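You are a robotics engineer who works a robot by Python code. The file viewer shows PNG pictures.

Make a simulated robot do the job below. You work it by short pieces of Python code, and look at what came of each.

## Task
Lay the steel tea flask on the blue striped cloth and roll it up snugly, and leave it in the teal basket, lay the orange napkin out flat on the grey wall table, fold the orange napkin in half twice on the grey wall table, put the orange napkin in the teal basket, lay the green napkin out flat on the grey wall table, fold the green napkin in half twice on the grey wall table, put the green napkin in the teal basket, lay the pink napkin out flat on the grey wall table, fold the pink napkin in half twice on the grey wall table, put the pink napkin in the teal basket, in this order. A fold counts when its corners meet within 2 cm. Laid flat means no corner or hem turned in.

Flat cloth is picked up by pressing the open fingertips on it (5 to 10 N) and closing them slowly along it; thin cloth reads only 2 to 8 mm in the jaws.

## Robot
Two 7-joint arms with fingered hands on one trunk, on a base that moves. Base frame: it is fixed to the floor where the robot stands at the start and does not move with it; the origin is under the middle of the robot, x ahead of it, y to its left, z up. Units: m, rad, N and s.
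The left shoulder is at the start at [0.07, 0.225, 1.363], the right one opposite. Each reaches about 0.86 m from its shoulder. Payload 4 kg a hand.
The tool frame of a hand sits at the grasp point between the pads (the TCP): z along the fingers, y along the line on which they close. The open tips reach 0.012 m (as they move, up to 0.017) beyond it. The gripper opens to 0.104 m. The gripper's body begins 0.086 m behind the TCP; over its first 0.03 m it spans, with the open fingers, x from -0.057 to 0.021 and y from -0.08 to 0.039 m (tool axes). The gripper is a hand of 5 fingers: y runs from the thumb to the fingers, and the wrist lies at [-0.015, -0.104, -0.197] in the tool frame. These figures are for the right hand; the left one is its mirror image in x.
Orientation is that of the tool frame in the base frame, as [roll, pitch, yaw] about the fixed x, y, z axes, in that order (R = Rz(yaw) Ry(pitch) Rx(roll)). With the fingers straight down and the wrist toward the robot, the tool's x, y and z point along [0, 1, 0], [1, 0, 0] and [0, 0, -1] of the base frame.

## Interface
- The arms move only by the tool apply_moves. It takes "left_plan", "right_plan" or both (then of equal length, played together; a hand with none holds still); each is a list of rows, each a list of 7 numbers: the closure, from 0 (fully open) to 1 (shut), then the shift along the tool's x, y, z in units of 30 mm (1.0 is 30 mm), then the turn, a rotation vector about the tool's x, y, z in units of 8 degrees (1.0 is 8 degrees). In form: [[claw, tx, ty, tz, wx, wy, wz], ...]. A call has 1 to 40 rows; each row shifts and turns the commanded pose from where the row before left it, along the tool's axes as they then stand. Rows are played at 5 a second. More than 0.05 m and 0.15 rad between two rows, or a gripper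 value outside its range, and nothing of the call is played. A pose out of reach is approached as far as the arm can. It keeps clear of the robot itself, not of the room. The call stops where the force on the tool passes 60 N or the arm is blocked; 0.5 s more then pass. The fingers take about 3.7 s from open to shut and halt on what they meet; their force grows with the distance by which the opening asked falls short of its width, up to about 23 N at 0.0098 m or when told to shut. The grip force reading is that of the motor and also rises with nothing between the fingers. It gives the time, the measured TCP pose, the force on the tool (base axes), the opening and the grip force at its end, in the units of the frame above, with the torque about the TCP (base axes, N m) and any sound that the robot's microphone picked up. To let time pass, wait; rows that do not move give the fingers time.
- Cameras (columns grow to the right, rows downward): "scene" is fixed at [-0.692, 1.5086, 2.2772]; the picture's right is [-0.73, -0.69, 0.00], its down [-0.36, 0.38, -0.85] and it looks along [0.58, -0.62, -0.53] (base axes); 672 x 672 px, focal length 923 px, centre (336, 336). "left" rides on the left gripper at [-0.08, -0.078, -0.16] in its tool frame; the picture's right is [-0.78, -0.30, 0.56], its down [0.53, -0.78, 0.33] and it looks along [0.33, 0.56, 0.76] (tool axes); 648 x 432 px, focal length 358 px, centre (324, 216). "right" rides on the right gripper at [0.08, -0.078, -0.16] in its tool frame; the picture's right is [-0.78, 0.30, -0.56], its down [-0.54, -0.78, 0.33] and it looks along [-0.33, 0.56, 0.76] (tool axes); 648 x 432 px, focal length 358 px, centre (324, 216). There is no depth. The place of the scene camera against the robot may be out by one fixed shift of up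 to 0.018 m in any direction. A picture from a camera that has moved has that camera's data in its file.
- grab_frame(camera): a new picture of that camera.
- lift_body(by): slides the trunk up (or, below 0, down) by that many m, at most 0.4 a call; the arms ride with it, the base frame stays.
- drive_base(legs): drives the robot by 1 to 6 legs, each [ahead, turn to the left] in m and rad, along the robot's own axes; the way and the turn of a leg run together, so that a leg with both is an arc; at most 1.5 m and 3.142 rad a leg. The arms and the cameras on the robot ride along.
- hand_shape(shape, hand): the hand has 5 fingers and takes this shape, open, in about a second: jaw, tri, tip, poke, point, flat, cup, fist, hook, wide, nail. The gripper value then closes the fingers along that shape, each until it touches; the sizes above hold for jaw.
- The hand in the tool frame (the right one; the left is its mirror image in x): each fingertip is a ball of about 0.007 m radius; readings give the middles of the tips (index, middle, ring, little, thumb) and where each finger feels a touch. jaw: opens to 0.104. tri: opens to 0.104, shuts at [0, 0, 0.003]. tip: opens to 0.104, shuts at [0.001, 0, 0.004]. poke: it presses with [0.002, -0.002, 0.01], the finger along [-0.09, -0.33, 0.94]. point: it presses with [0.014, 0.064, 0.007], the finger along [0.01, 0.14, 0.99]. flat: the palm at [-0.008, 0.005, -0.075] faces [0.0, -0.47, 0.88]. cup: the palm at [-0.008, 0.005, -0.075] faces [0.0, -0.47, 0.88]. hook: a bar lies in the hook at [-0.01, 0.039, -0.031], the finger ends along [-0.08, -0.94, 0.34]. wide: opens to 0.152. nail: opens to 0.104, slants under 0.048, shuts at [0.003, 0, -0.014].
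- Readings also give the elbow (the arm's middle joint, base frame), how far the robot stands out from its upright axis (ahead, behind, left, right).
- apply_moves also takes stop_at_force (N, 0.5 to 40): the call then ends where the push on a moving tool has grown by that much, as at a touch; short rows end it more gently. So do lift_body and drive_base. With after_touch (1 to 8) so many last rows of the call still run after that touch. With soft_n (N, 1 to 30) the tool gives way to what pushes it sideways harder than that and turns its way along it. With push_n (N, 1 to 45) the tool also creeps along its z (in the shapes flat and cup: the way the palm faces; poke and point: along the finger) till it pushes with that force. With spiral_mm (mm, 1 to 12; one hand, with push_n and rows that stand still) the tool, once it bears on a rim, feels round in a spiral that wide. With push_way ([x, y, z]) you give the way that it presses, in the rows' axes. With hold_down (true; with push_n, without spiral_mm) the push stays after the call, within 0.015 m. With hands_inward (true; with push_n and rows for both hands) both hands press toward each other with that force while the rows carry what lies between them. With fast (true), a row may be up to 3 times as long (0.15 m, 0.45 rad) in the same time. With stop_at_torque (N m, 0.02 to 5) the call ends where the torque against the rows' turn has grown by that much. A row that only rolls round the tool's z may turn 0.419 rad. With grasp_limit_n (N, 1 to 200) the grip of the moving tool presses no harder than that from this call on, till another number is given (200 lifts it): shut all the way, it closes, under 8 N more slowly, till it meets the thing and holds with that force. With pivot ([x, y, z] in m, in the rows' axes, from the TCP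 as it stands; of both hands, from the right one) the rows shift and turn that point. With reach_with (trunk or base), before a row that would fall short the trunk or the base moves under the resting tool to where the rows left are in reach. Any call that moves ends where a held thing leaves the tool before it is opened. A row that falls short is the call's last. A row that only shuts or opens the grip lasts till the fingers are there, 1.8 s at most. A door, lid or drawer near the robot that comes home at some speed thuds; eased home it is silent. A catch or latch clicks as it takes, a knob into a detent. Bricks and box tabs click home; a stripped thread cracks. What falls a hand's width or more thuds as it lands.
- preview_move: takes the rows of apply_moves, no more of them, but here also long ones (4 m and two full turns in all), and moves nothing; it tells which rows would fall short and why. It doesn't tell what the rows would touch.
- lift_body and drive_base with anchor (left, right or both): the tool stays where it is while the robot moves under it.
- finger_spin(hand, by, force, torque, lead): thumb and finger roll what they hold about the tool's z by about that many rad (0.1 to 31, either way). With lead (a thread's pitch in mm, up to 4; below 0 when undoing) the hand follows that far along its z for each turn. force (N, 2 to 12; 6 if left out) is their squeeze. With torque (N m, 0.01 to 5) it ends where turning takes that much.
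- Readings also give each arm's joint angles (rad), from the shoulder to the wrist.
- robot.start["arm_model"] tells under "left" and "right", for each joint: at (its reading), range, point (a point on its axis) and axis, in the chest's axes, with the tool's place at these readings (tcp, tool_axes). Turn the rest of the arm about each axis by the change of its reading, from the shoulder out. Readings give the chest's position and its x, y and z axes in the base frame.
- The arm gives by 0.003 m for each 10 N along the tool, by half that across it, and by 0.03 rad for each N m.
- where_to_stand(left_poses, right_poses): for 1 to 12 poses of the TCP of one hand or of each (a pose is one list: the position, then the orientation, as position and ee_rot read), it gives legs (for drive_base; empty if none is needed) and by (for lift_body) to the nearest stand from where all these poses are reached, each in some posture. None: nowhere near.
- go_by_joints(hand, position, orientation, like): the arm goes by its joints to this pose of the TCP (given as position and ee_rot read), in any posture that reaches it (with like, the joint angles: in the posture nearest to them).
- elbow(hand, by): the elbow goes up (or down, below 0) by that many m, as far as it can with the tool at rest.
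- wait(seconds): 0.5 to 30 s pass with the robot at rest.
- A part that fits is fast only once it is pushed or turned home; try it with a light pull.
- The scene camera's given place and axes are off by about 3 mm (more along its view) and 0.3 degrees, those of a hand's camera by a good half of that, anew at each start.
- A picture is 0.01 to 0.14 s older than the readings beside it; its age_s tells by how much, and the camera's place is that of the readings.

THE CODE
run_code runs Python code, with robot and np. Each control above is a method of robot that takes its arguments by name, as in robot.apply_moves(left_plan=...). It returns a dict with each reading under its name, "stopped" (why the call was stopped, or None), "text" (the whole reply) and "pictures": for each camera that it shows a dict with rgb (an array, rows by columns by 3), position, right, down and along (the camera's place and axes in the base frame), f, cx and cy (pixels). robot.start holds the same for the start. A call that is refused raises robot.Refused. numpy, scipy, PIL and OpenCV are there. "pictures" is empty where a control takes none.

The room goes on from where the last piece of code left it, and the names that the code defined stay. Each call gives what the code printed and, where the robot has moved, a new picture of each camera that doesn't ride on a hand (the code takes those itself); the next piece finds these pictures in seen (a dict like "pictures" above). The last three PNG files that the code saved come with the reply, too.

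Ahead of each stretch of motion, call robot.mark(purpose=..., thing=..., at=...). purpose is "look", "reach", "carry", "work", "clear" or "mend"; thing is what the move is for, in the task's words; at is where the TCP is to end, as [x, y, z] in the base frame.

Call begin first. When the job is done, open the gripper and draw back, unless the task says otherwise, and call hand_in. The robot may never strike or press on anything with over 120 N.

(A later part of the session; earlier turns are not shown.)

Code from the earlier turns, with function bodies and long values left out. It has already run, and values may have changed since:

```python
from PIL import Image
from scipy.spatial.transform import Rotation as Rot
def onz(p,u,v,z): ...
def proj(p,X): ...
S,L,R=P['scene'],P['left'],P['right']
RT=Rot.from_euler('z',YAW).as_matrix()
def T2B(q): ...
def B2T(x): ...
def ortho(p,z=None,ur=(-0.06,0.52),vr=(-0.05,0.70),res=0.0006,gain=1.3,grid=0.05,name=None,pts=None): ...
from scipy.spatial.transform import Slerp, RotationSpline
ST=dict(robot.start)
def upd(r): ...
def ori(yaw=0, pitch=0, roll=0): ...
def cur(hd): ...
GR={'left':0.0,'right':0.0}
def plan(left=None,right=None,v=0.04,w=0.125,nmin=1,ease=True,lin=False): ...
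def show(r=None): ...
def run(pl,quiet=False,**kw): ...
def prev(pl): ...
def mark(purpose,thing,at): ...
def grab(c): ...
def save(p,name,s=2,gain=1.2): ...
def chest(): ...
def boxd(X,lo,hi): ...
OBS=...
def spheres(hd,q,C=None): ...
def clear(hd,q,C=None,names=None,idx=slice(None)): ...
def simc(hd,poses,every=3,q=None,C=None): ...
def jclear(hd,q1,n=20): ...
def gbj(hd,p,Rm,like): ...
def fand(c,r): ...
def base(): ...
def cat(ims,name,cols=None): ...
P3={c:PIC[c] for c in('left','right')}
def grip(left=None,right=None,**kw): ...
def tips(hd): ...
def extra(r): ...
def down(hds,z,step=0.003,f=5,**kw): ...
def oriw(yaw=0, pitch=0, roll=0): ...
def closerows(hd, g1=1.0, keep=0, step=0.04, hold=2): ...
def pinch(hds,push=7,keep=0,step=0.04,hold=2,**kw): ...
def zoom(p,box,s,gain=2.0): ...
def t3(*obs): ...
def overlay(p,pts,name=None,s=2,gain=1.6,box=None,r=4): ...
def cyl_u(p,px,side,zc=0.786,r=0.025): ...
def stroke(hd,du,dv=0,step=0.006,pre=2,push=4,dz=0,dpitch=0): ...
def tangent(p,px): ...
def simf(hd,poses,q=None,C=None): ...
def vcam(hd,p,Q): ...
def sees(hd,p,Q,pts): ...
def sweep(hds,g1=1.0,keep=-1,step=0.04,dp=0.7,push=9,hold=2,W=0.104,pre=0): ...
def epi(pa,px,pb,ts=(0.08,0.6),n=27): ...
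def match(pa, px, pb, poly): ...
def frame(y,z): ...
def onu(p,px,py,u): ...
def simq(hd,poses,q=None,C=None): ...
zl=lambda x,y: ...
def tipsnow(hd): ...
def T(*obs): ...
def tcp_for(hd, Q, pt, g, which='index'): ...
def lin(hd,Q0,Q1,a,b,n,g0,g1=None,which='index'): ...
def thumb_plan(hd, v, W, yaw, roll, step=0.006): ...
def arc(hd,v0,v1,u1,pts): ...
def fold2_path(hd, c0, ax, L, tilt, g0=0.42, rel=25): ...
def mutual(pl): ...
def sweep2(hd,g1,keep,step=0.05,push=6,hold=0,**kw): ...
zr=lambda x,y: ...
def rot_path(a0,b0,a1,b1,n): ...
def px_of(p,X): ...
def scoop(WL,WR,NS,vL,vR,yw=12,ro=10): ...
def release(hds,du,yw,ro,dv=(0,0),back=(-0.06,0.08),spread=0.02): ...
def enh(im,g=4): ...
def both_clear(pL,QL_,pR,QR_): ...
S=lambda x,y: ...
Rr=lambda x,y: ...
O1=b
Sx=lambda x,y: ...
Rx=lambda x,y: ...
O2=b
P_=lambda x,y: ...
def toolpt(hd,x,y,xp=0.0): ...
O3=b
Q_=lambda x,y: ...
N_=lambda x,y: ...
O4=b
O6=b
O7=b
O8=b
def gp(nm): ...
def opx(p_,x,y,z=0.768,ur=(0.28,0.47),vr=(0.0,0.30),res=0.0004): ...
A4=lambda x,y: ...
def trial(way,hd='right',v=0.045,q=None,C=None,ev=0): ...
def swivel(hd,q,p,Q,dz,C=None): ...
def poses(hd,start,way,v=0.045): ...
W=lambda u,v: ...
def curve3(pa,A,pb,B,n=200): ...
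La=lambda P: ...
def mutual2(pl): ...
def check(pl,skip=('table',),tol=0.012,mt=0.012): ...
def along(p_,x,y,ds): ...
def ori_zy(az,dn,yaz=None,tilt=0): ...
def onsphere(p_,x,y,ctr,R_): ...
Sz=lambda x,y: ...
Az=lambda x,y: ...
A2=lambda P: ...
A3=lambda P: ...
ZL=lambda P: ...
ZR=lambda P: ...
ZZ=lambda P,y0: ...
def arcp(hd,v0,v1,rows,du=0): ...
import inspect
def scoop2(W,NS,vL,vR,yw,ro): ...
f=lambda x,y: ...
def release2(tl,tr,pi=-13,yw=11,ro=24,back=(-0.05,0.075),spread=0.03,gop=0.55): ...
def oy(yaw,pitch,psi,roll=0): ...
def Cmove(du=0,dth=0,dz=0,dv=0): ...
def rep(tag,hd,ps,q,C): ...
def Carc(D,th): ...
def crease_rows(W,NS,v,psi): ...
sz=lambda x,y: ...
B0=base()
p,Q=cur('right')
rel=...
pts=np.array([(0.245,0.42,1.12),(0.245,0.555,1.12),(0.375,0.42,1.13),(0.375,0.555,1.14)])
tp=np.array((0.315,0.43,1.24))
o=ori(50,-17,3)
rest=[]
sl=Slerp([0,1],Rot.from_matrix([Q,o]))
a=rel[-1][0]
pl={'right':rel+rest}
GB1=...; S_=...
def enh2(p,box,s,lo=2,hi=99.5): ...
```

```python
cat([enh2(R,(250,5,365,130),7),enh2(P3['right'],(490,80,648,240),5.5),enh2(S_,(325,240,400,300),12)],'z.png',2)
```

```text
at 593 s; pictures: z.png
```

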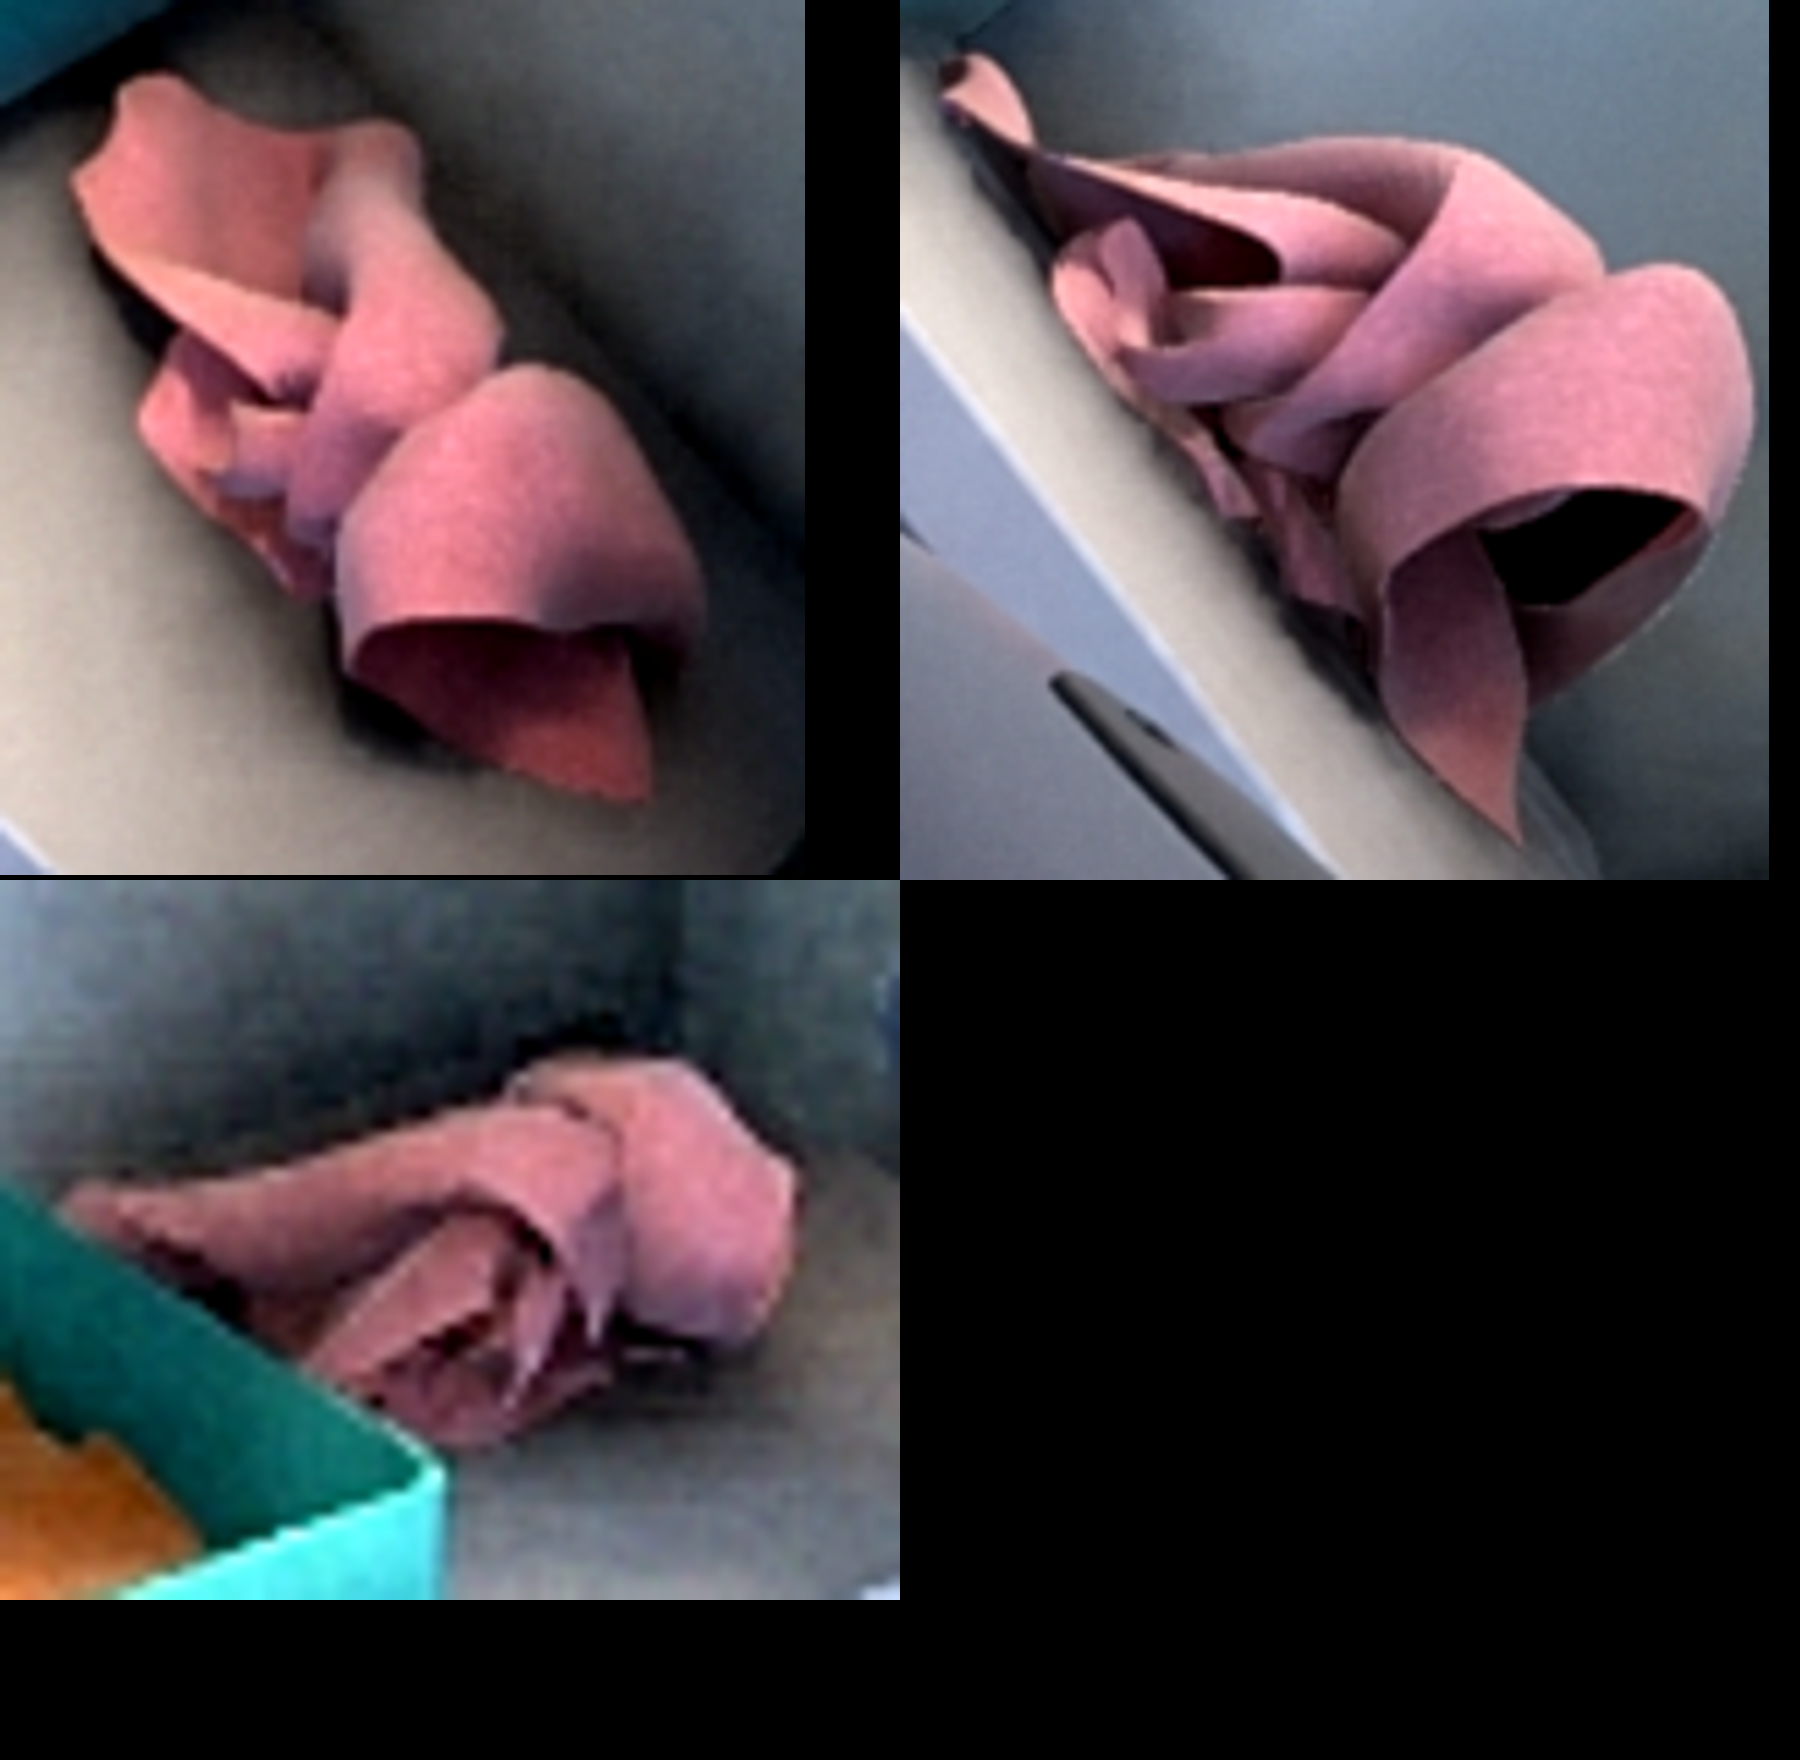

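```python
Pr=P3['right']
zR=lambda x,y:(250+x/7,5+y/7);zP=lambda x,y:(490+(x-900)/5.5,80+y/5.5)
print('right corner',T((R,*zR(648,800)),(Pr,*zP(1521,847))))
print('left tip',T((R,*zR(72,180)),(Pr,*zP(943,98))))
print('left tip2',T((R,*zR(72,180)),(Pr,*zP(1030,150))))
print('left top',T((R,*zR(150,75)),(Pr,*zP(975,55))))
print('hem bend',T((R,*zR(352,665)),(Pr,*zP(1385,600))))
A_=[zR(*x) for x in [(352,665),(375,630),(430,618),(500,622),(560,632),(630,627)]]
B_=[zP(*x) for x in [(1380,680),(1385,600),(1410,560),(1470,520),(1540,495),(1620,485),(1680,498),(1705,525)]]
print(curve3(R,A_,Pr,B_).round(3))
A_=[zR(*x) for x in [(400,705),(470,760),(560,790),(648,800)]]
B_=[zP(*x) for x in [(1385,600),(1380,680),(1395,730),(1450,790),(1521,847)]]
print(curve3(R,A_,Pr,B_).round(3))
A_=[zR(*x) for x in [(652,760),(645,700),(630,640)]]
B_=[zP(*x) for x in [(1521,847),(1520,780),(1527,700),(1510,610),(1475,530)]]
print(curve3(R,A_,Pr,B_).round(3))
```

```text
right corner (array([0.3625, 0.0314, 1.1105]), array([0.0002, 0.0002]))
left tip (array([0.3626, 0.2078, 1.1122]), array([0.0006, 0.0006]))
left tip2 (array([0.3478, 0.1958, 1.122 ]), array([0.0086, 0.0086]))
left top (array([0.4005, 0.2156, 1.1171]), array([0.0006, 0.0006]))
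hem bend (array([0.304 , 0.0942, 1.125 ]), array([0.0029, 0.0029]))
[[0.296 0.096 1.133 0.   ]
 [0.29  0.097 1.148 0.   ]
 [0.325 0.092 1.132 0.   ]
 [0.302 0.081 1.162 0.   ]
 [0.381 0.071 1.11  0.   ]
 [0.412 0.06  1.103 0.001]]
[[0.314 0.085 1.12  0.   ]
 [0.327 0.066 1.111 0.   ]
 [0.342 0.048 1.111 0.   ]
 [0.362 0.031 1.11  0.   ]]
[[0.369 0.037 1.114 0.   ]
 [0.373 0.047 1.121 0.   ]
 [0.375 0.059 1.127 0.   ]]
at 593 s; pictures: none, as the robot has not moved
```

```python
b=base();print(b,B0)
dth=B0[2]-b[2];dist=-np.hypot(b[0]-B0[0],b[1]-B0[1])
C,fw,iv,Rz=Carc(dist,np.degrees(dth));print(dist,np.degrees(dth),fw(cur('right')[0]),clear('right',ST['right_joint angles'],C),clear('left',ST['left_joint angles'],C))
mark('reach','pink napkin',(0.37,0.055,1.12))
r=upd(robot.drive_base(legs=[[float(dist),float(dth)]]));show();print(base())
print(OBS)
```

```text
(np.float64(-0.2639104449481375), np.float64(0.3387080262516318), np.float64(0.11172060328089721)) (np.float64(-0.39681621659624866), np.float64(0.3292747944289679), np.float64(0.025720603280897203))
-0.13324012158505408 -4.92743703812508 [0.1876 0.3708 1.2398] {'wall': 0.113, 'back': 0.192, 'shelf': 0.103, 'basket': 0.042, 'table': 0.453, 'fan': 0.34} {'wall': 0.579, 'back': 0.502, 'shelf': 0.317, 'basket': 0.335, 'table': 0.129, 'fan': 0.191}
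left p [-0.0925  0.5451  0.8546] ypr [-4.6 36.   0. ] w 0.0517 gf 0.2 F [ 2.7  0.1 -1.3] elb [-0.353  0.843  1.1  ] q [-0.096, 1.11, -1.304, 2.241, -1.251, -1.189, 1.927]
right p [0.1892 0.3704 1.2391] ypr [ 45.  -17.1   3. ] w 0.0471 gf 0.1 F [-2.7 -1.1 -0.4] elb [-0.009  0.091  1.367] q [1.88, 0.134, -1.457, 1.026, 1.747, -1.506, 0.183]
stopped None clock 595.4 chest [-0.3972  0.3296  1.2643]
(np.float64(-0.3972695281741509), np.float64(0.3289840907768756), np.float64(0.028720603280897206))
{'wall': ([0.1, -0.19, 0], [0.6, -0.03, 3]), 'back': ([0.463, -1, 0], [0.6, 2, 3]), 'shelf': ([0.22, 0, 1.087], [0.46, 0.66, 1.11]), 'basket': ([0.228, 0.228, 1.11], [0.46, 0.645, 1.172]), 'table': ([0, 0, 0.735], [0.46, 0.655, 0.76]), 'fan': ([0.02, 0.77, 0.8], [0.3, 1.17, 1.22])}
at 595 s; pictures: scene
```

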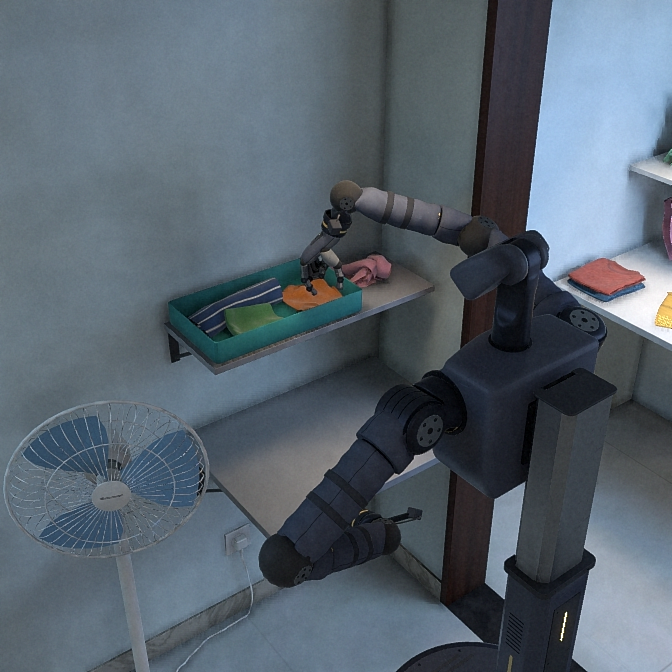

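```python
pk=[(0.3625,0.031,1.111),(0.302,0.081,1.162),(0.3626,0.2078,1.112),(0.42,0.1,1.15)]
for tp,o in (((0.22,0.09,1.235),ori(-15,0,0)),((0.25,0.08,1.23),ori(-20,0,0)),((0.28,0.06,1.22),ori(-22,0,0)),((0.35,0.04,1.20),ori(-24,5,0)),((0.372,0.056,1.125),ori(-24,5,0))):
    sees('right',tp,o,pk)
way=[((0.195,0.25,1.24),ori(20,-10,2),0.55),((0.215,0.13,1.235),ori(-8,-2,0),0.55),((0.255,0.08,1.23),ori(-20,0,0),0.55)]
pl=plan(right=way,v=0.04);check(pl);prev(pl)
q=simq('right',pl['right'])[0][-1]
q=rep('in','right',poses('right',way[-1][:2],[((0.35,0.045,1.20),ori(-24,5,0)),((0.368,0.045,1.13),ori(-24,5,0)),((0.372,0.056,1.121),ori(-24,3,0))]),q,None)
```

```text
right [[313, 185], [287, 202], [132, 108], [280, 92]]
right [[296, 199], [267, 229], [86, 135], [252, 102]]
right [[278, 217], [241, 261], [30, 159], [224, 114]]
right [[257, 298], [211, 392], [-92, 274], [183, 185]]
right [[340, 308], [335, 450], [-103, 280], [262, 160]]
right 11 err 0.0 elb [-0.082 -0.092  1.362] {'wall': 0.021, 'basket': 0.039} q [ 1.96  0.73 -1.67  1.44  1.27 -1.46  1.08] |q6|max 1.49
between arms 0.424
OK
11 rows: ['every row is in reach']
in 11 err 0.0 elb [-0.028 -0.025  1.306] {'wall': -0.004, 'back': 0.024, 'shelf': -0.004} q [ 1.72  0.49 -1.73  0.91  1.17 -1.15  0.98] q6 -1.43 -1.14 q4 0.91 1.38
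at 595 s; pictures: scene
```

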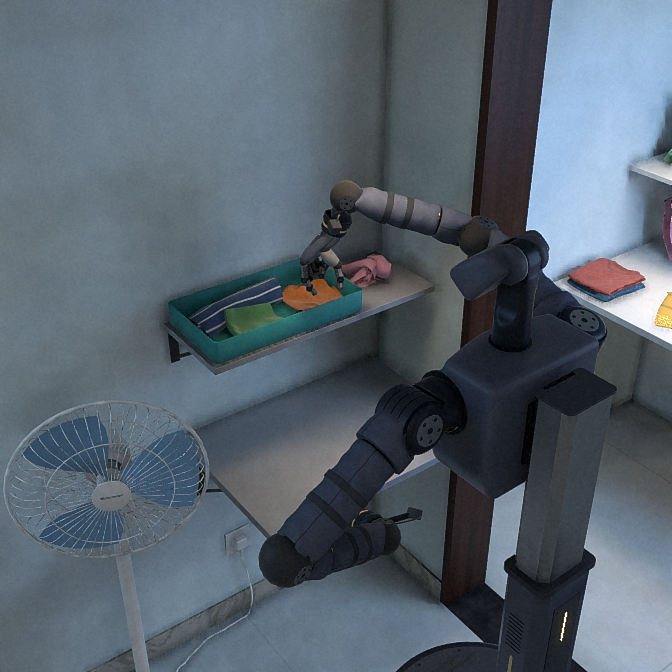

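```python
p,Q=cur('right')
def clr_detail(hd,q,name='wall',C=None):
    c,r,x,X=spheres(hd,q,C);return (boxd(c,*OBS[name])-r).round(3)
mid=[((0.195,0.27,1.24),ori(20,2,0))]
for dz in (-0.12,-0.2,-0.3):
    q0=simq('right',poses('right',(p,Q),mid))[0][-1]
    q,d=swivel('right',q0,np.array(mid[0][0]),mid[0][1],dz);print('swivel',round(d,3),q.round(2))
    w=[((0.215,0.14,1.235),ori(-8,8,0)),((0.255,0.09,1.23),ori(-20,10,-4))]
    q=rep(' to look','right',poses('right',mid[0],w),q,None)
    w2=[((0.35,0.048,1.20),ori(-24,10,-4)),((0.368,0.047,1.13),ori(-24,8,-4)),((0.372,0.056,1.121),ori(-24,5,-4))]
    q=rep(' in','right',poses('right',w[-1],w2),q,None);print(clr_detail('right',q),clr_detail('right',q,'shelf'))
```

```text
swivel -0.122 [ 1.46  0.4  -0.87  1.62  1.   -1.72  0.63]
 to look 11 err 0.0 elb [-0.047 -0.066  1.243] {'wall': 0.042, 'basket': 0.058} q [ 1.45  0.62 -0.94  1.59  0.64 -1.8   0.91] q6 -1.8 -1.73 q4 1.59 1.75
 in 11 err 0.0 elb [-0.019 -0.004  1.226] {'wall': 0.007, 'back': 0.024, 'shelf': -0.006} q [ 1.41  0.42 -1.01  0.92  0.56 -1.4   0.78] q6 -1.76 -1.4 q4 0.92 1.52
[0.231 0.149 0.067 0.031 0.022 0.043 0.064 0.086 0.065 0.045 0.019 0.181
 0.05  0.015 0.098] [ 0.361  0.285  0.211  0.178  0.148  0.133  0.135  0.151  0.101  0.061
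  0.025  0.133  0.004  0.022 -0.006]
swivel -0.197 [ 1.22  0.08 -0.4   1.62  0.52 -2.01  0.31]
 to look 11 err 0.0009 elb [-0.029 -0.002  1.174] {'wall': 0.053, 'basket': 0.059} q [ 1.22  0.39 -0.5   1.59  0.24 -1.94  0.6 ] q6 -2.01 -1.94 q4 1.59 1.75
 in 11 err 0.0 elb [-0.016  0.034  1.185] {'wall': 0.007, 'back': 0.024, 'shelf': -0.006} q [ 1.26  0.28 -0.55  0.92  0.18 -1.48  0.59] q6 -1.89 -1.48 q4 0.92 1.52
[0.235 0.156 0.077 0.051 0.044 0.058 0.072 0.086 0.065 0.045 0.019 0.181
 0.05  0.015 0.098] [ 0.354  0.273  0.192  0.158  0.129  0.117  0.127  0.151  0.101  0.061
  0.025  0.133  0.004  0.022 -0.006]
swivel -0.197 [ 1.22  0.08 -0.4   1.62  0.52 -2.01  0.31]
 to look 11 err 0.0009 elb [-0.029 -0.002  1.174] {'wall': 0.053, 'basket': 0.059} q [ 1.22  0.39 -0.5   1.59  0.24 -1.94  0.6 ] q6 -2.01 -1.94 q4 1.59 1.75
 in 11 err 0.0 elb [-0.016  0.034  1.185] {'wall': 0.007, 'back': 0.024, 'shelf': -0.006} q [ 1.26  0.28 -0.55  0.92  0.18 -1.48  0.59] q6 -1.89 -1.48 q4 0.92 1.52
[0.235 0.156 0.077 0.051 0.044 0.058 0.072 0.086 0.065 0.045 0.019 0.181
 0.05  0.015 0.098] [ 0.354  0.273  0.192  0.158  0.129  0.117  0.127  0.151  0.101  0.061
  0.025  0.133  0.004  0.022 -0.006]
at 595 s; pictures: none, as the robot has not moved
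```

```python
way=[((0.195,0.27,1.24),ori(18,-4,0),0.55),((0.225,0.15,1.235),ori(-18,6,-2),0.55)]
sees('right',*way[-1][:2],pk)
pl=plan(right=way,v=0.04);ok=check(pl) and prev(pl)
q=simq('right',pl['right'])[0][-1];print(swivel('right',q,np.array(way[-1][0]),way[-1][1],-0.17))
if ok:
    mark('reach','pink napkin',(0.37,0.055,1.12))
    r=run(pl)
    K1=grab('right');save(K1,'r.png',1.5,1.5)
    q2,d=swivel('right',ST['right_joint angles'],*cur('right'),-0.17);print(q2.round(2),d,clear('right',q2))
```

```text
right [[336, 215], [330, 235], [179, 154], [307, 132]]
right 11 err 0.0 elb [-0.074 -0.071  1.379] {'basket': 0.039} q [ 2.01  0.65 -1.7   1.64  1.2  -1.52  1.29] |q6|max 1.52
between arms 0.422
OK
11 rows: ['every row is in reach']
(array([ 1.3342,  0.4141, -0.701 ,  1.6388,  0.4967, -2.0182,  0.8522]), np.float64(-0.1709425692583162))
left p [-0.0931  0.5452  0.8549] ypr [-4.6 36.   0. ] w 0.0517 gf 0.1 F [ 2.3  0.1 -0.8] elb [-0.353  0.843  1.1  ] q [-0.096, 1.11, -1.304, 2.243, -1.251, -1.189, 1.927]
right p [0.2241 0.1501 1.236 ] ypr [-18.2   5.8  -2.1] w 0.0471 gf 0.0 F [-1.4  0.3 -2.3] elb [-0.069 -0.074  1.377] q [2.005, 0.661, -1.682, 1.667, 1.192, -1.541, 1.302]
stopped None clock 598.1 chest [-0.3981  0.3297  1.2642]
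 err right [-0.0009  0.0001  0.001 ] 0.3
[ 1.36  0.43 -0.73  1.63  0.53 -2.01  0.88] -0.1620229856599913 {'wall': 0.066, 'back': 0.17, 'shelf': 0.119, 'basket': 0.091, 'table': 0.4, 'fan': 0.51}
at 598 s; pictures: scene, r.png
```

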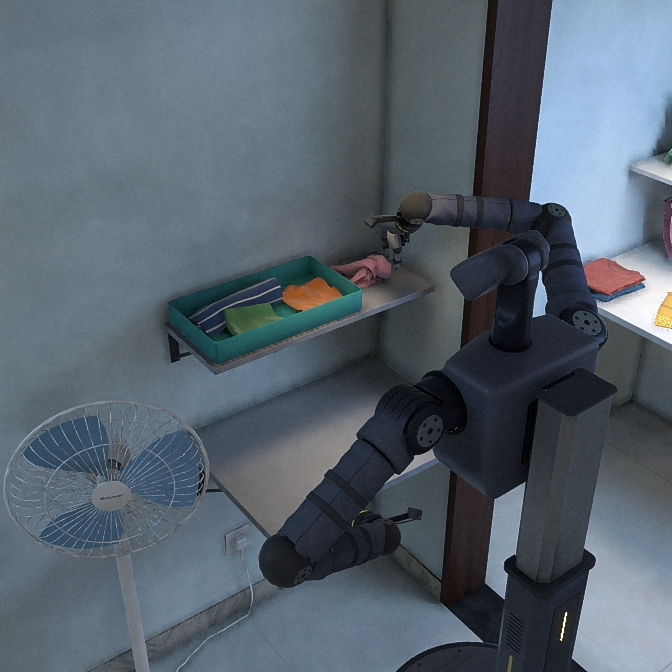

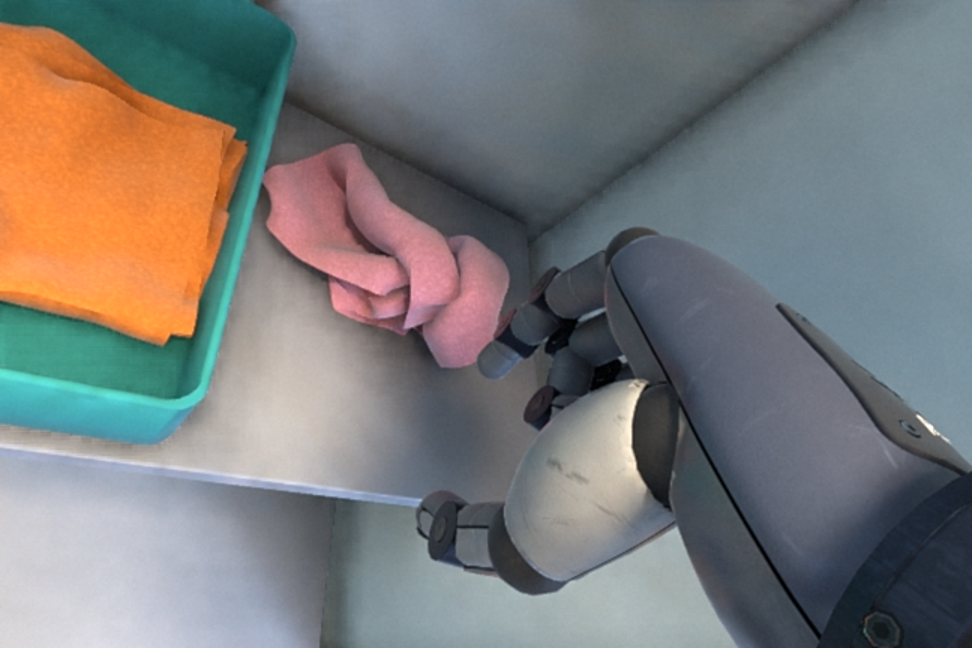

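```python
print('shelf corner',B2T(onz(K1,*f(527,226),1.11)).round(3),'wall corner',B2T(onz(K1,*f(533,236),1.11)).round(3))
mark('reach','pink napkin',(0.37,0.055,1.12))
r=upd(robot.elbow(hand='right',by=-0.15));show()
way=[((0.255,0.09,1.228),ori(-21,8,-3),0.55),((0.29,0.058,1.215),ori(-24,8,-4),0.55)]
sees('right',*way[-1][:2],pk)
pl=plan(right=way,v=0.025);ok=check(pl,tol=0.008) and prev(pl)
if ok:
    r=run(pl)
    K2=grab('right');save(K2,'r.png',1.5,1.5)
    cat([enh2(K2,(40,80,360,330),4.5)],'z.png')
```

```text
shelf corner [ 0.471 -0.001  1.11 ] wall corner [ 0.463 -0.008  1.11 ]
left p [-0.093   0.5452  0.855 ] ypr [-4.6 36.   0. ] w 0.0517 gf 0.1 F [ 2.3  0.6 -0.9] elb [-0.352  0.843  1.101] q [-0.091, 1.11, -1.311, 2.241, -1.25, -1.19, 1.927]
right p [0.2243 0.1497 1.2361] ypr [-17.9   6.1  -2. ] w 0.0471 gf 0.1 F [-2.3  1.4 -1.4] elb [-0.022 -0.029  1.229] q [1.408, 0.494, -0.824, 1.672, 0.634, -1.981, 0.958]
stopped None clock 599.9 chest [-0.3982  0.3295  1.2643]
right [[257, 236], [230, 282], [-21, 175], [202, 129]]
right 6 err 0.0 elb [-0.04  -0.05   1.231] {'wall': 0.018} q [ 1.41  0.56 -0.86  1.39  0.55 -1.75  0.82] |q6|max 1.95
between arms 0.465
OK
6 rows: ['every row is in reach']
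left p [-0.0931  0.545   0.8549] ypr [-4.6 36.   0. ] w 0.0517 gf 0.1 F [ 1.9  0.3 -1.7] elb [-0.352  0.843  1.1  ] q [-0.091, 1.112, -1.311, 2.244, -1.25, -1.192, 1.927]
right p [0.2902 0.0594 1.215 ] ypr [-23.8   8.   -4.2] w 0.0471 gf 0.0 F [ 0.8 -0.1 -1.3] elb [-0.037 -0.058  1.237] q [1.433, 0.597, -0.909, 1.431, 0.593, -1.751, 0.857]
stopped None clock 602.2 chest [-0.3981  0.3294  1.2636]
 err right [0.0002 0.0014 0.    ] 0.2
at 602 s; pictures: scene, r.png, z.png
```

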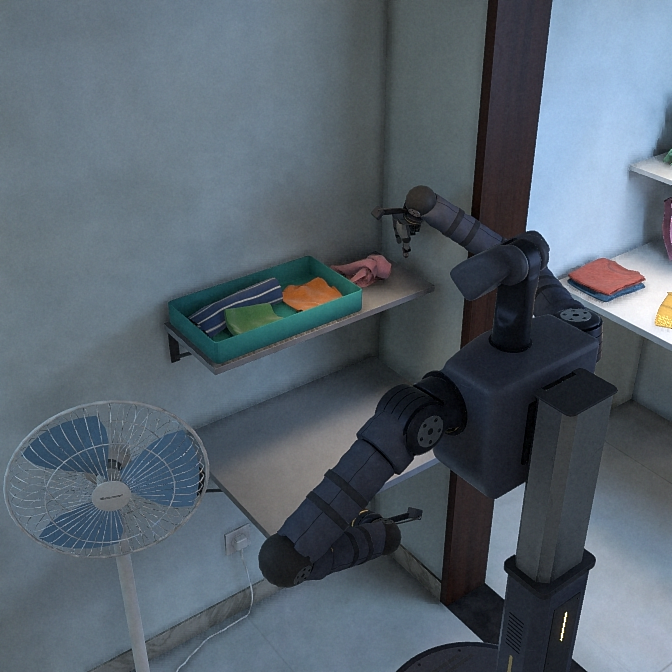

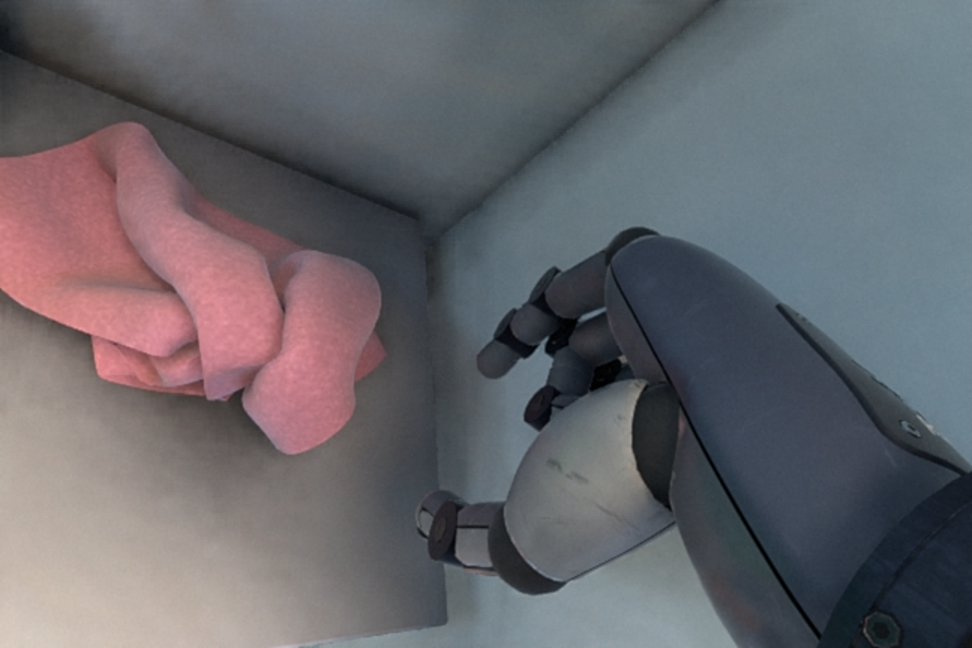

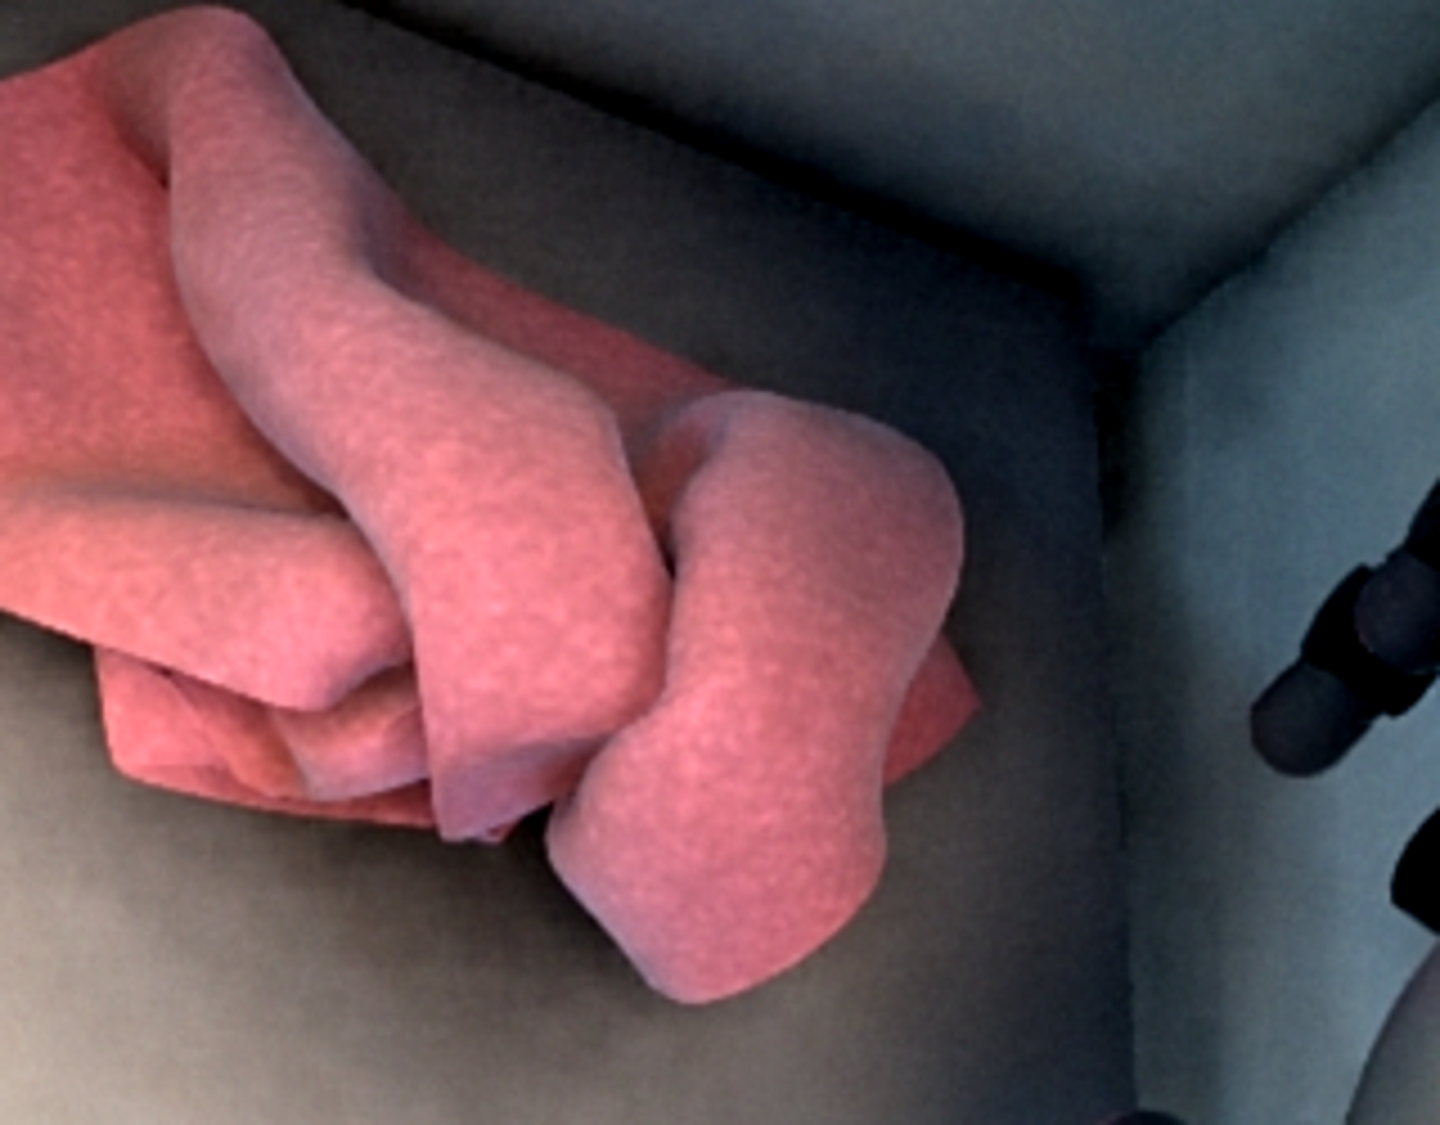

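```python
def on_u(p,x,y,u):
    o=B2T(p['position']);d=RT.T@(p['along']+p['right']*(x-p['cx'])/p['f']+p['down']*(y-p['cy'])/p['f']);return (o+d*(u-o[0])/d[0]).round(4)
for p_,pts_ in ((K1,[(533,236),(700,117),(858,3)]),(K2,[(437,238),(580,120),(716,3)])):
    print([on_u(p_,*f(*x),0.467).tolist() for x in pts_])
zK=lambda x,y:(40+x/4.5,80+y/4.5)
print('corner',T((K2,*zK(981,706)),(R,*zR(648,800)),(Pr,*zP(1521,847))))
K2h=[zK(*x) for x in [(640,975),(700,1003),(780,975),(860,905),(885,850),(885,760),(915,690),(950,600),(962,520),(940,460)]]
Rh=[zR(*x) for x in [(352,665),(375,630),(430,618),(500,622),(560,632),(630,627),(680,650)]]
Ph=[zP(*x) for x in [(1385,600),(1410,560),(1470,520),(1540,495),(1620,485),(1680,498),(1705,525)]]
print(curve3(Pr,Ph,K2,K2h).round(3));print(curve3(R,Rh,K2,K2h).round(3))
cat([ortho(x,z=1.14,ur=(0.25,0.47),vr=(-0.03,0.24),res=0.0004,gain=1.8,grid=0.02) for x in (K1,K2,R)],'o.png',2)
```

```text
[[0.467, -0.0111, 1.1066], [0.467, -0.0151, 1.2743], [0.467, -0.0167, 1.3744]]
[[0.467, -0.0155, 1.1058], [0.467, -0.0176, 1.2395], [0.467, -0.0166, 1.3226]]
corner (array([0.3628, 0.0312, 1.1105]), array([0.0004, 0.0003, 0.0003]))
[[0.3   0.092 1.125 0.   ]
 [0.298 0.096 1.131 0.   ]
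 [0.295 0.098 1.14  0.   ]
 [0.292 0.096 1.149 0.   ]
 [0.293 0.092 1.158 0.   ]
 [0.3   0.085 1.162 0.   ]
 [0.34  0.073 1.162 0.   ]]
[[0.299 0.097 1.131 0.   ]
 [0.292 0.098 1.147 0.   ]
 [0.293 0.091 1.158 0.   ]
 [0.303 0.081 1.161 0.   ]
 [0.33  0.072 1.149 0.   ]
 [0.353 0.062 1.146 0.   ]
 [0.378 0.05  1.133 0.   ]]
at 602 s; pictures: o.png
```

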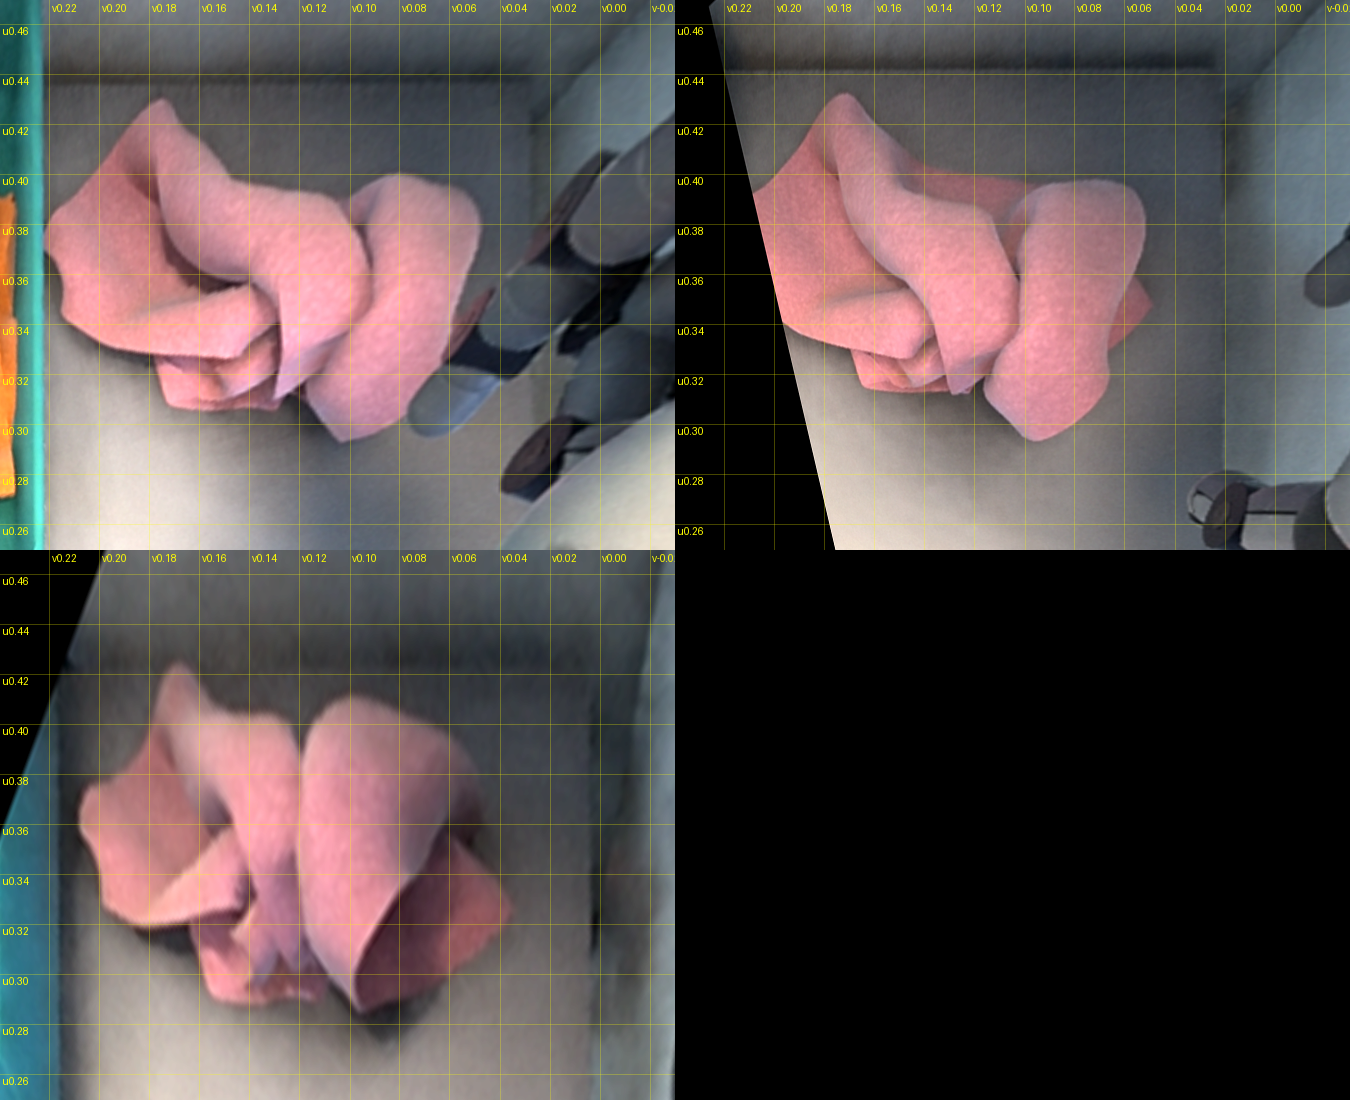

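```python
OBS['wall']=([0.1,-0.19,0],[0.6,-0.02,3]);OBS['wall2']=([0.2,-0.19,0],[0.6,-0.015,3])
print('now',clr_detail('right',ST['right_joint angles']))
QD=ori(-10,-7,-16);gD=0.6
a1=tcp_for('right',QD,(0.357,0.044,1.165),gD);a2=tcp_for('right',QD,(0.357,0.045,1.135),gD);a3=tcp_for('right',QD,(0.3565,0.052,1.1235),gD)
way=[(a1+[-0.008,0.002,0.02],ori(-14,-3,-13),gD),(a1,QD,gD),(a2,QD,gD),(a3,QD,gD)]
pl=plan(right=way,v=0.016)
check(pl,skip=('table','shelf'),tol=0.003);prev(pl)
Qs=simq('right',pl['right'])[0]
for q in Qs[::2]: print(clr_detail('right',q),clr_detail('right',q,'wall2').min())
print('thumb',a3+QD@[0,-0.028,0.0036])
q=rep('drag','right',poses('right',(a3,QD),[(a3+[-0.085,0.006,-0.005],QD),(a3+[-0.133,0.04,-0.005],QD)]),Qs[-1],None)
```

```text
now [0.235 0.16  0.089 0.055 0.02  0.017 0.048 0.081 0.06  0.039 0.013 0.176
 0.042 0.008 0.089]
right 8 err 0.0001 elb [-0.016  0.004  1.242] {'wall': 0.007, 'back': 0.048, 'shelf': 0.001, 'wall2': 0.004} q [ 1.46  0.39 -1.02  0.9   0.66 -1.59  0.45] |q6|max 1.72
between arms 0.454
OK
8 rows: ['every row is in reach']
[0.232 0.155 0.081 0.044 0.012 0.019 0.05  0.081 0.06  0.04  0.015 0.177
 0.044 0.009 0.088] 0.004
[0.228 0.147 0.066 0.028 0.009 0.03  0.054 0.077 0.057 0.039 0.016 0.176
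 0.045 0.01  0.077] 0.005
[0.227 0.145 0.062 0.028 0.019 0.039 0.059 0.079 0.059 0.041 0.019 0.177
 0.046 0.012 0.071] 0.007
[0.228 0.145 0.063 0.027 0.018 0.039 0.061 0.082 0.062 0.044 0.022 0.18
 0.049 0.015 0.074] 0.01
thumb [0.3023 0.0635 1.13  ]
drag 8 err 0.0 elb [-0.053 -0.063  1.199] {'wall': 0.01, 'shelf': -0.004, 'wall2': 0.016} q [ 1.29  0.61 -0.97  1.65  0.73 -1.94  0.79] q6 -1.94 -1.64 q4 1.03 1.65
at 602 s; pictures: scene
```

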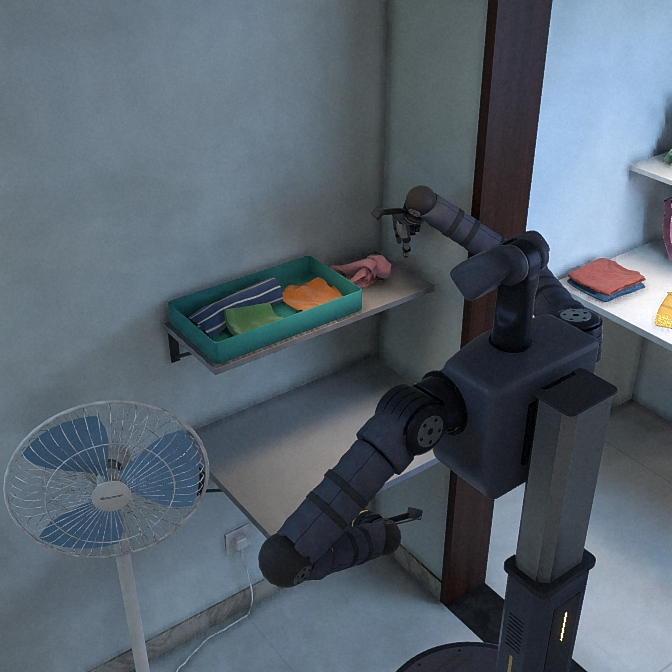

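```python
p,Q=cur('right')
for dz in (-0.04,-0.07):
    q0,d=swivel('right',ST['right_joint angles'],p,Q,dz);print('swivel',round(d,3),q0.round(2),clr_detail('right',q0)[:7])
    QD=ori(-10,-6,-16);gD=0.55
    a1=tcp_for('right',QD,(0.357,0.044,1.165),gD);a2=tcp_for('right',QD,(0.357,0.045,1.135),gD);a3=tcp_for('right',QD,(0.3565,0.052,1.1235),gD)
    way=[(a1+[-0.008,0.002,0.02],ori(-14,0,-13),gD),(a1,QD,gD),(a2,QD,gD),(a3,QD,gD)]
    pl=plan(right=way,v=0.016)
    Qs,e,el,mn=simq('right',pl['right'],q0);print(e,el,mn,Qs[:,5].round(2),[clr_detail('right',q)[:7].min() for q in Qs])
    Q2=ori(-12,8,-12)
    dr=[(tcp_for('right',QD,(0.272,0.058,1.118),gD),QD),(tcp_for('right',Q2,(0.224,0.09,1.118),gD),Q2)]
    Qs,e,el,mn=simq('right',poses('right',(a3,QD),dr),Qs[-1]);print(e,el,mn,Qs[:,5].round(2),[clr_detail('right',q)[:7].min() for q in Qs])
```

```text
swivel -0.041 [ 1.29  0.45 -0.62  1.39  0.33 -1.82  0.67] [0.232 0.153 0.076 0.046 0.025 0.031 0.057]
5.01840953390571e-05 [-0.0151  0.0191  1.209 ] {'wall': 0.009, 'back': 0.051, 'shelf': 0.002, 'basket': 0.079, 'table': 0.352, 'fan': 0.556, 'wall2': 0.004} [-1.8  -1.76 -1.73 -1.7  -1.69 -1.67 -1.66 -1.66] [np.float64(0.022), np.float64(0.019), np.float64(0.02), np.float64(0.025), np.float64(0.028), np.float64(0.027), np.float64(0.027), np.float64(0.03)]
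1.0569368879119375e-05 [-0.0811 -0.0574  1.118 ] {'wall': 0.022, 'back': 0.069, 'shelf': -0.004, 'basket': 0.073, 'table': 0.317, 'fan': 0.522, 'wall2': 0.017} [-1.72 -1.77 -1.82 -1.87 -1.91 -1.91 -1.91 -1.91 -1.9 ] [np.float64(0.025), np.float64(0.023), np.float64(0.023), np.float64(0.026), np.float64(0.03), np.float64(0.041), np.float64(0.05), np.float64(0.062), np.float64(0.075)]
swivel -0.07 [ 1.21  0.29 -0.36  1.39  0.07 -1.86  0.48] [0.234 0.155 0.076 0.057 0.044 0.049 0.065]
5.0424644159925186e-05 [-0.013   0.0475  1.1875] {'wall': 0.009, 'back': 0.051, 'shelf': 0.002, 'basket': 0.079, 'table': 0.352, 'fan': 0.556, 'wall2': 0.004} [-1.84 -1.8  -1.76 -1.73 -1.72 -1.71 -1.69 -1.69] [np.float64(0.041), np.float64(0.038), np.float64(0.038), np.float64(0.042), np.float64(0.043), np.float64(0.043), np.float64(0.044), np.float64(0.047)]
1.0632204941118532e-05 [-0.0827 -0.0011  1.0707] {'wall': 0.022, 'back': 0.069, 'shelf': -0.004, 'basket': 0.073, 'table': 0.267, 'fan': 0.522, 'wall2': 0.017} [-1.76 -1.82 -1.87 -1.92 -1.97 -1.97 -1.97 -1.97 -1.96] [np.float64(0.044), np.float64(0.042), np.float64(0.043), np.float64(0.045), np.float64(0.048), np.float64(0.058), np.float64(0.067), np.float64(0.079), np.float64(0.092)]
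at 602 s; pictures: none, as the robot has not moved
```

```python
mark('reach','corner of the pink napkin',a3)
r=upd(robot.elbow(hand='right',by=-0.06));print(clr_detail('right',ST['right_joint angles']))
pl=plan(right=way[:2],v=0.02)
if check(pl,skip=('table','shelf'),tol=0.002) and prev(pl):
    r=run(pl);print(clr_detail('right',ST['right_joint angles']),tips('right')[[0,4]])
    K3=grab('right');save(K3,'r.png',1.5,1.5)
    S_=grab('scene');cat([enh2(S_,(330,190,440,300),8)],'z.png')
```

```text
[0.233 0.154 0.075 0.051 0.034 0.038 0.06  0.082 0.061 0.04  0.014 0.177
 0.044 0.009 0.091]
right 5 err 0.0 elb [-0.009  0.034  1.226] {'wall': 0.01, 'back': 0.051, 'shelf': 0.043, 'wall2': 0.005} q [ 1.39  0.28 -0.59  0.9   0.29 -1.71  0.25] |q6|max 1.82
between arms 0.439
OK
5 rows: ['every row is in reach']
left p [-0.0931  0.545   0.8549] ypr [-4.6 36.   0. ] w 0.0517 gf 0.0 F [ 2.3 -0.6 -2.4] elb [-0.352  0.842  1.101] q [-0.091, 1.11, -1.311, 2.241, -1.25, -1.19, 1.929]
right p [0.3272 0.0506 1.1706] ypr [-10.   -5.9 -15.8] w 0.0471 gf 0.0 F [-1.6  0.2 -1.6] elb [-0.005  0.028  1.218] q [1.37, 0.3, -0.581, 0.972, 0.288, -1.742, 0.264]
stopped None clock 604.8 chest [-0.3981  0.3295  1.2646]
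 err right [-0.0007 -0.0004 -0.0009] 0.2
[0.229 0.148 0.066 0.039 0.031 0.046 0.062 0.078 0.058 0.04  0.019 0.176
 0.046 0.012 0.07 ] [[0.3567 0.0436 1.1642]
 [0.2962 0.0566 1.1711]]
at 605 s; pictures: scene, r.png, z.png
```

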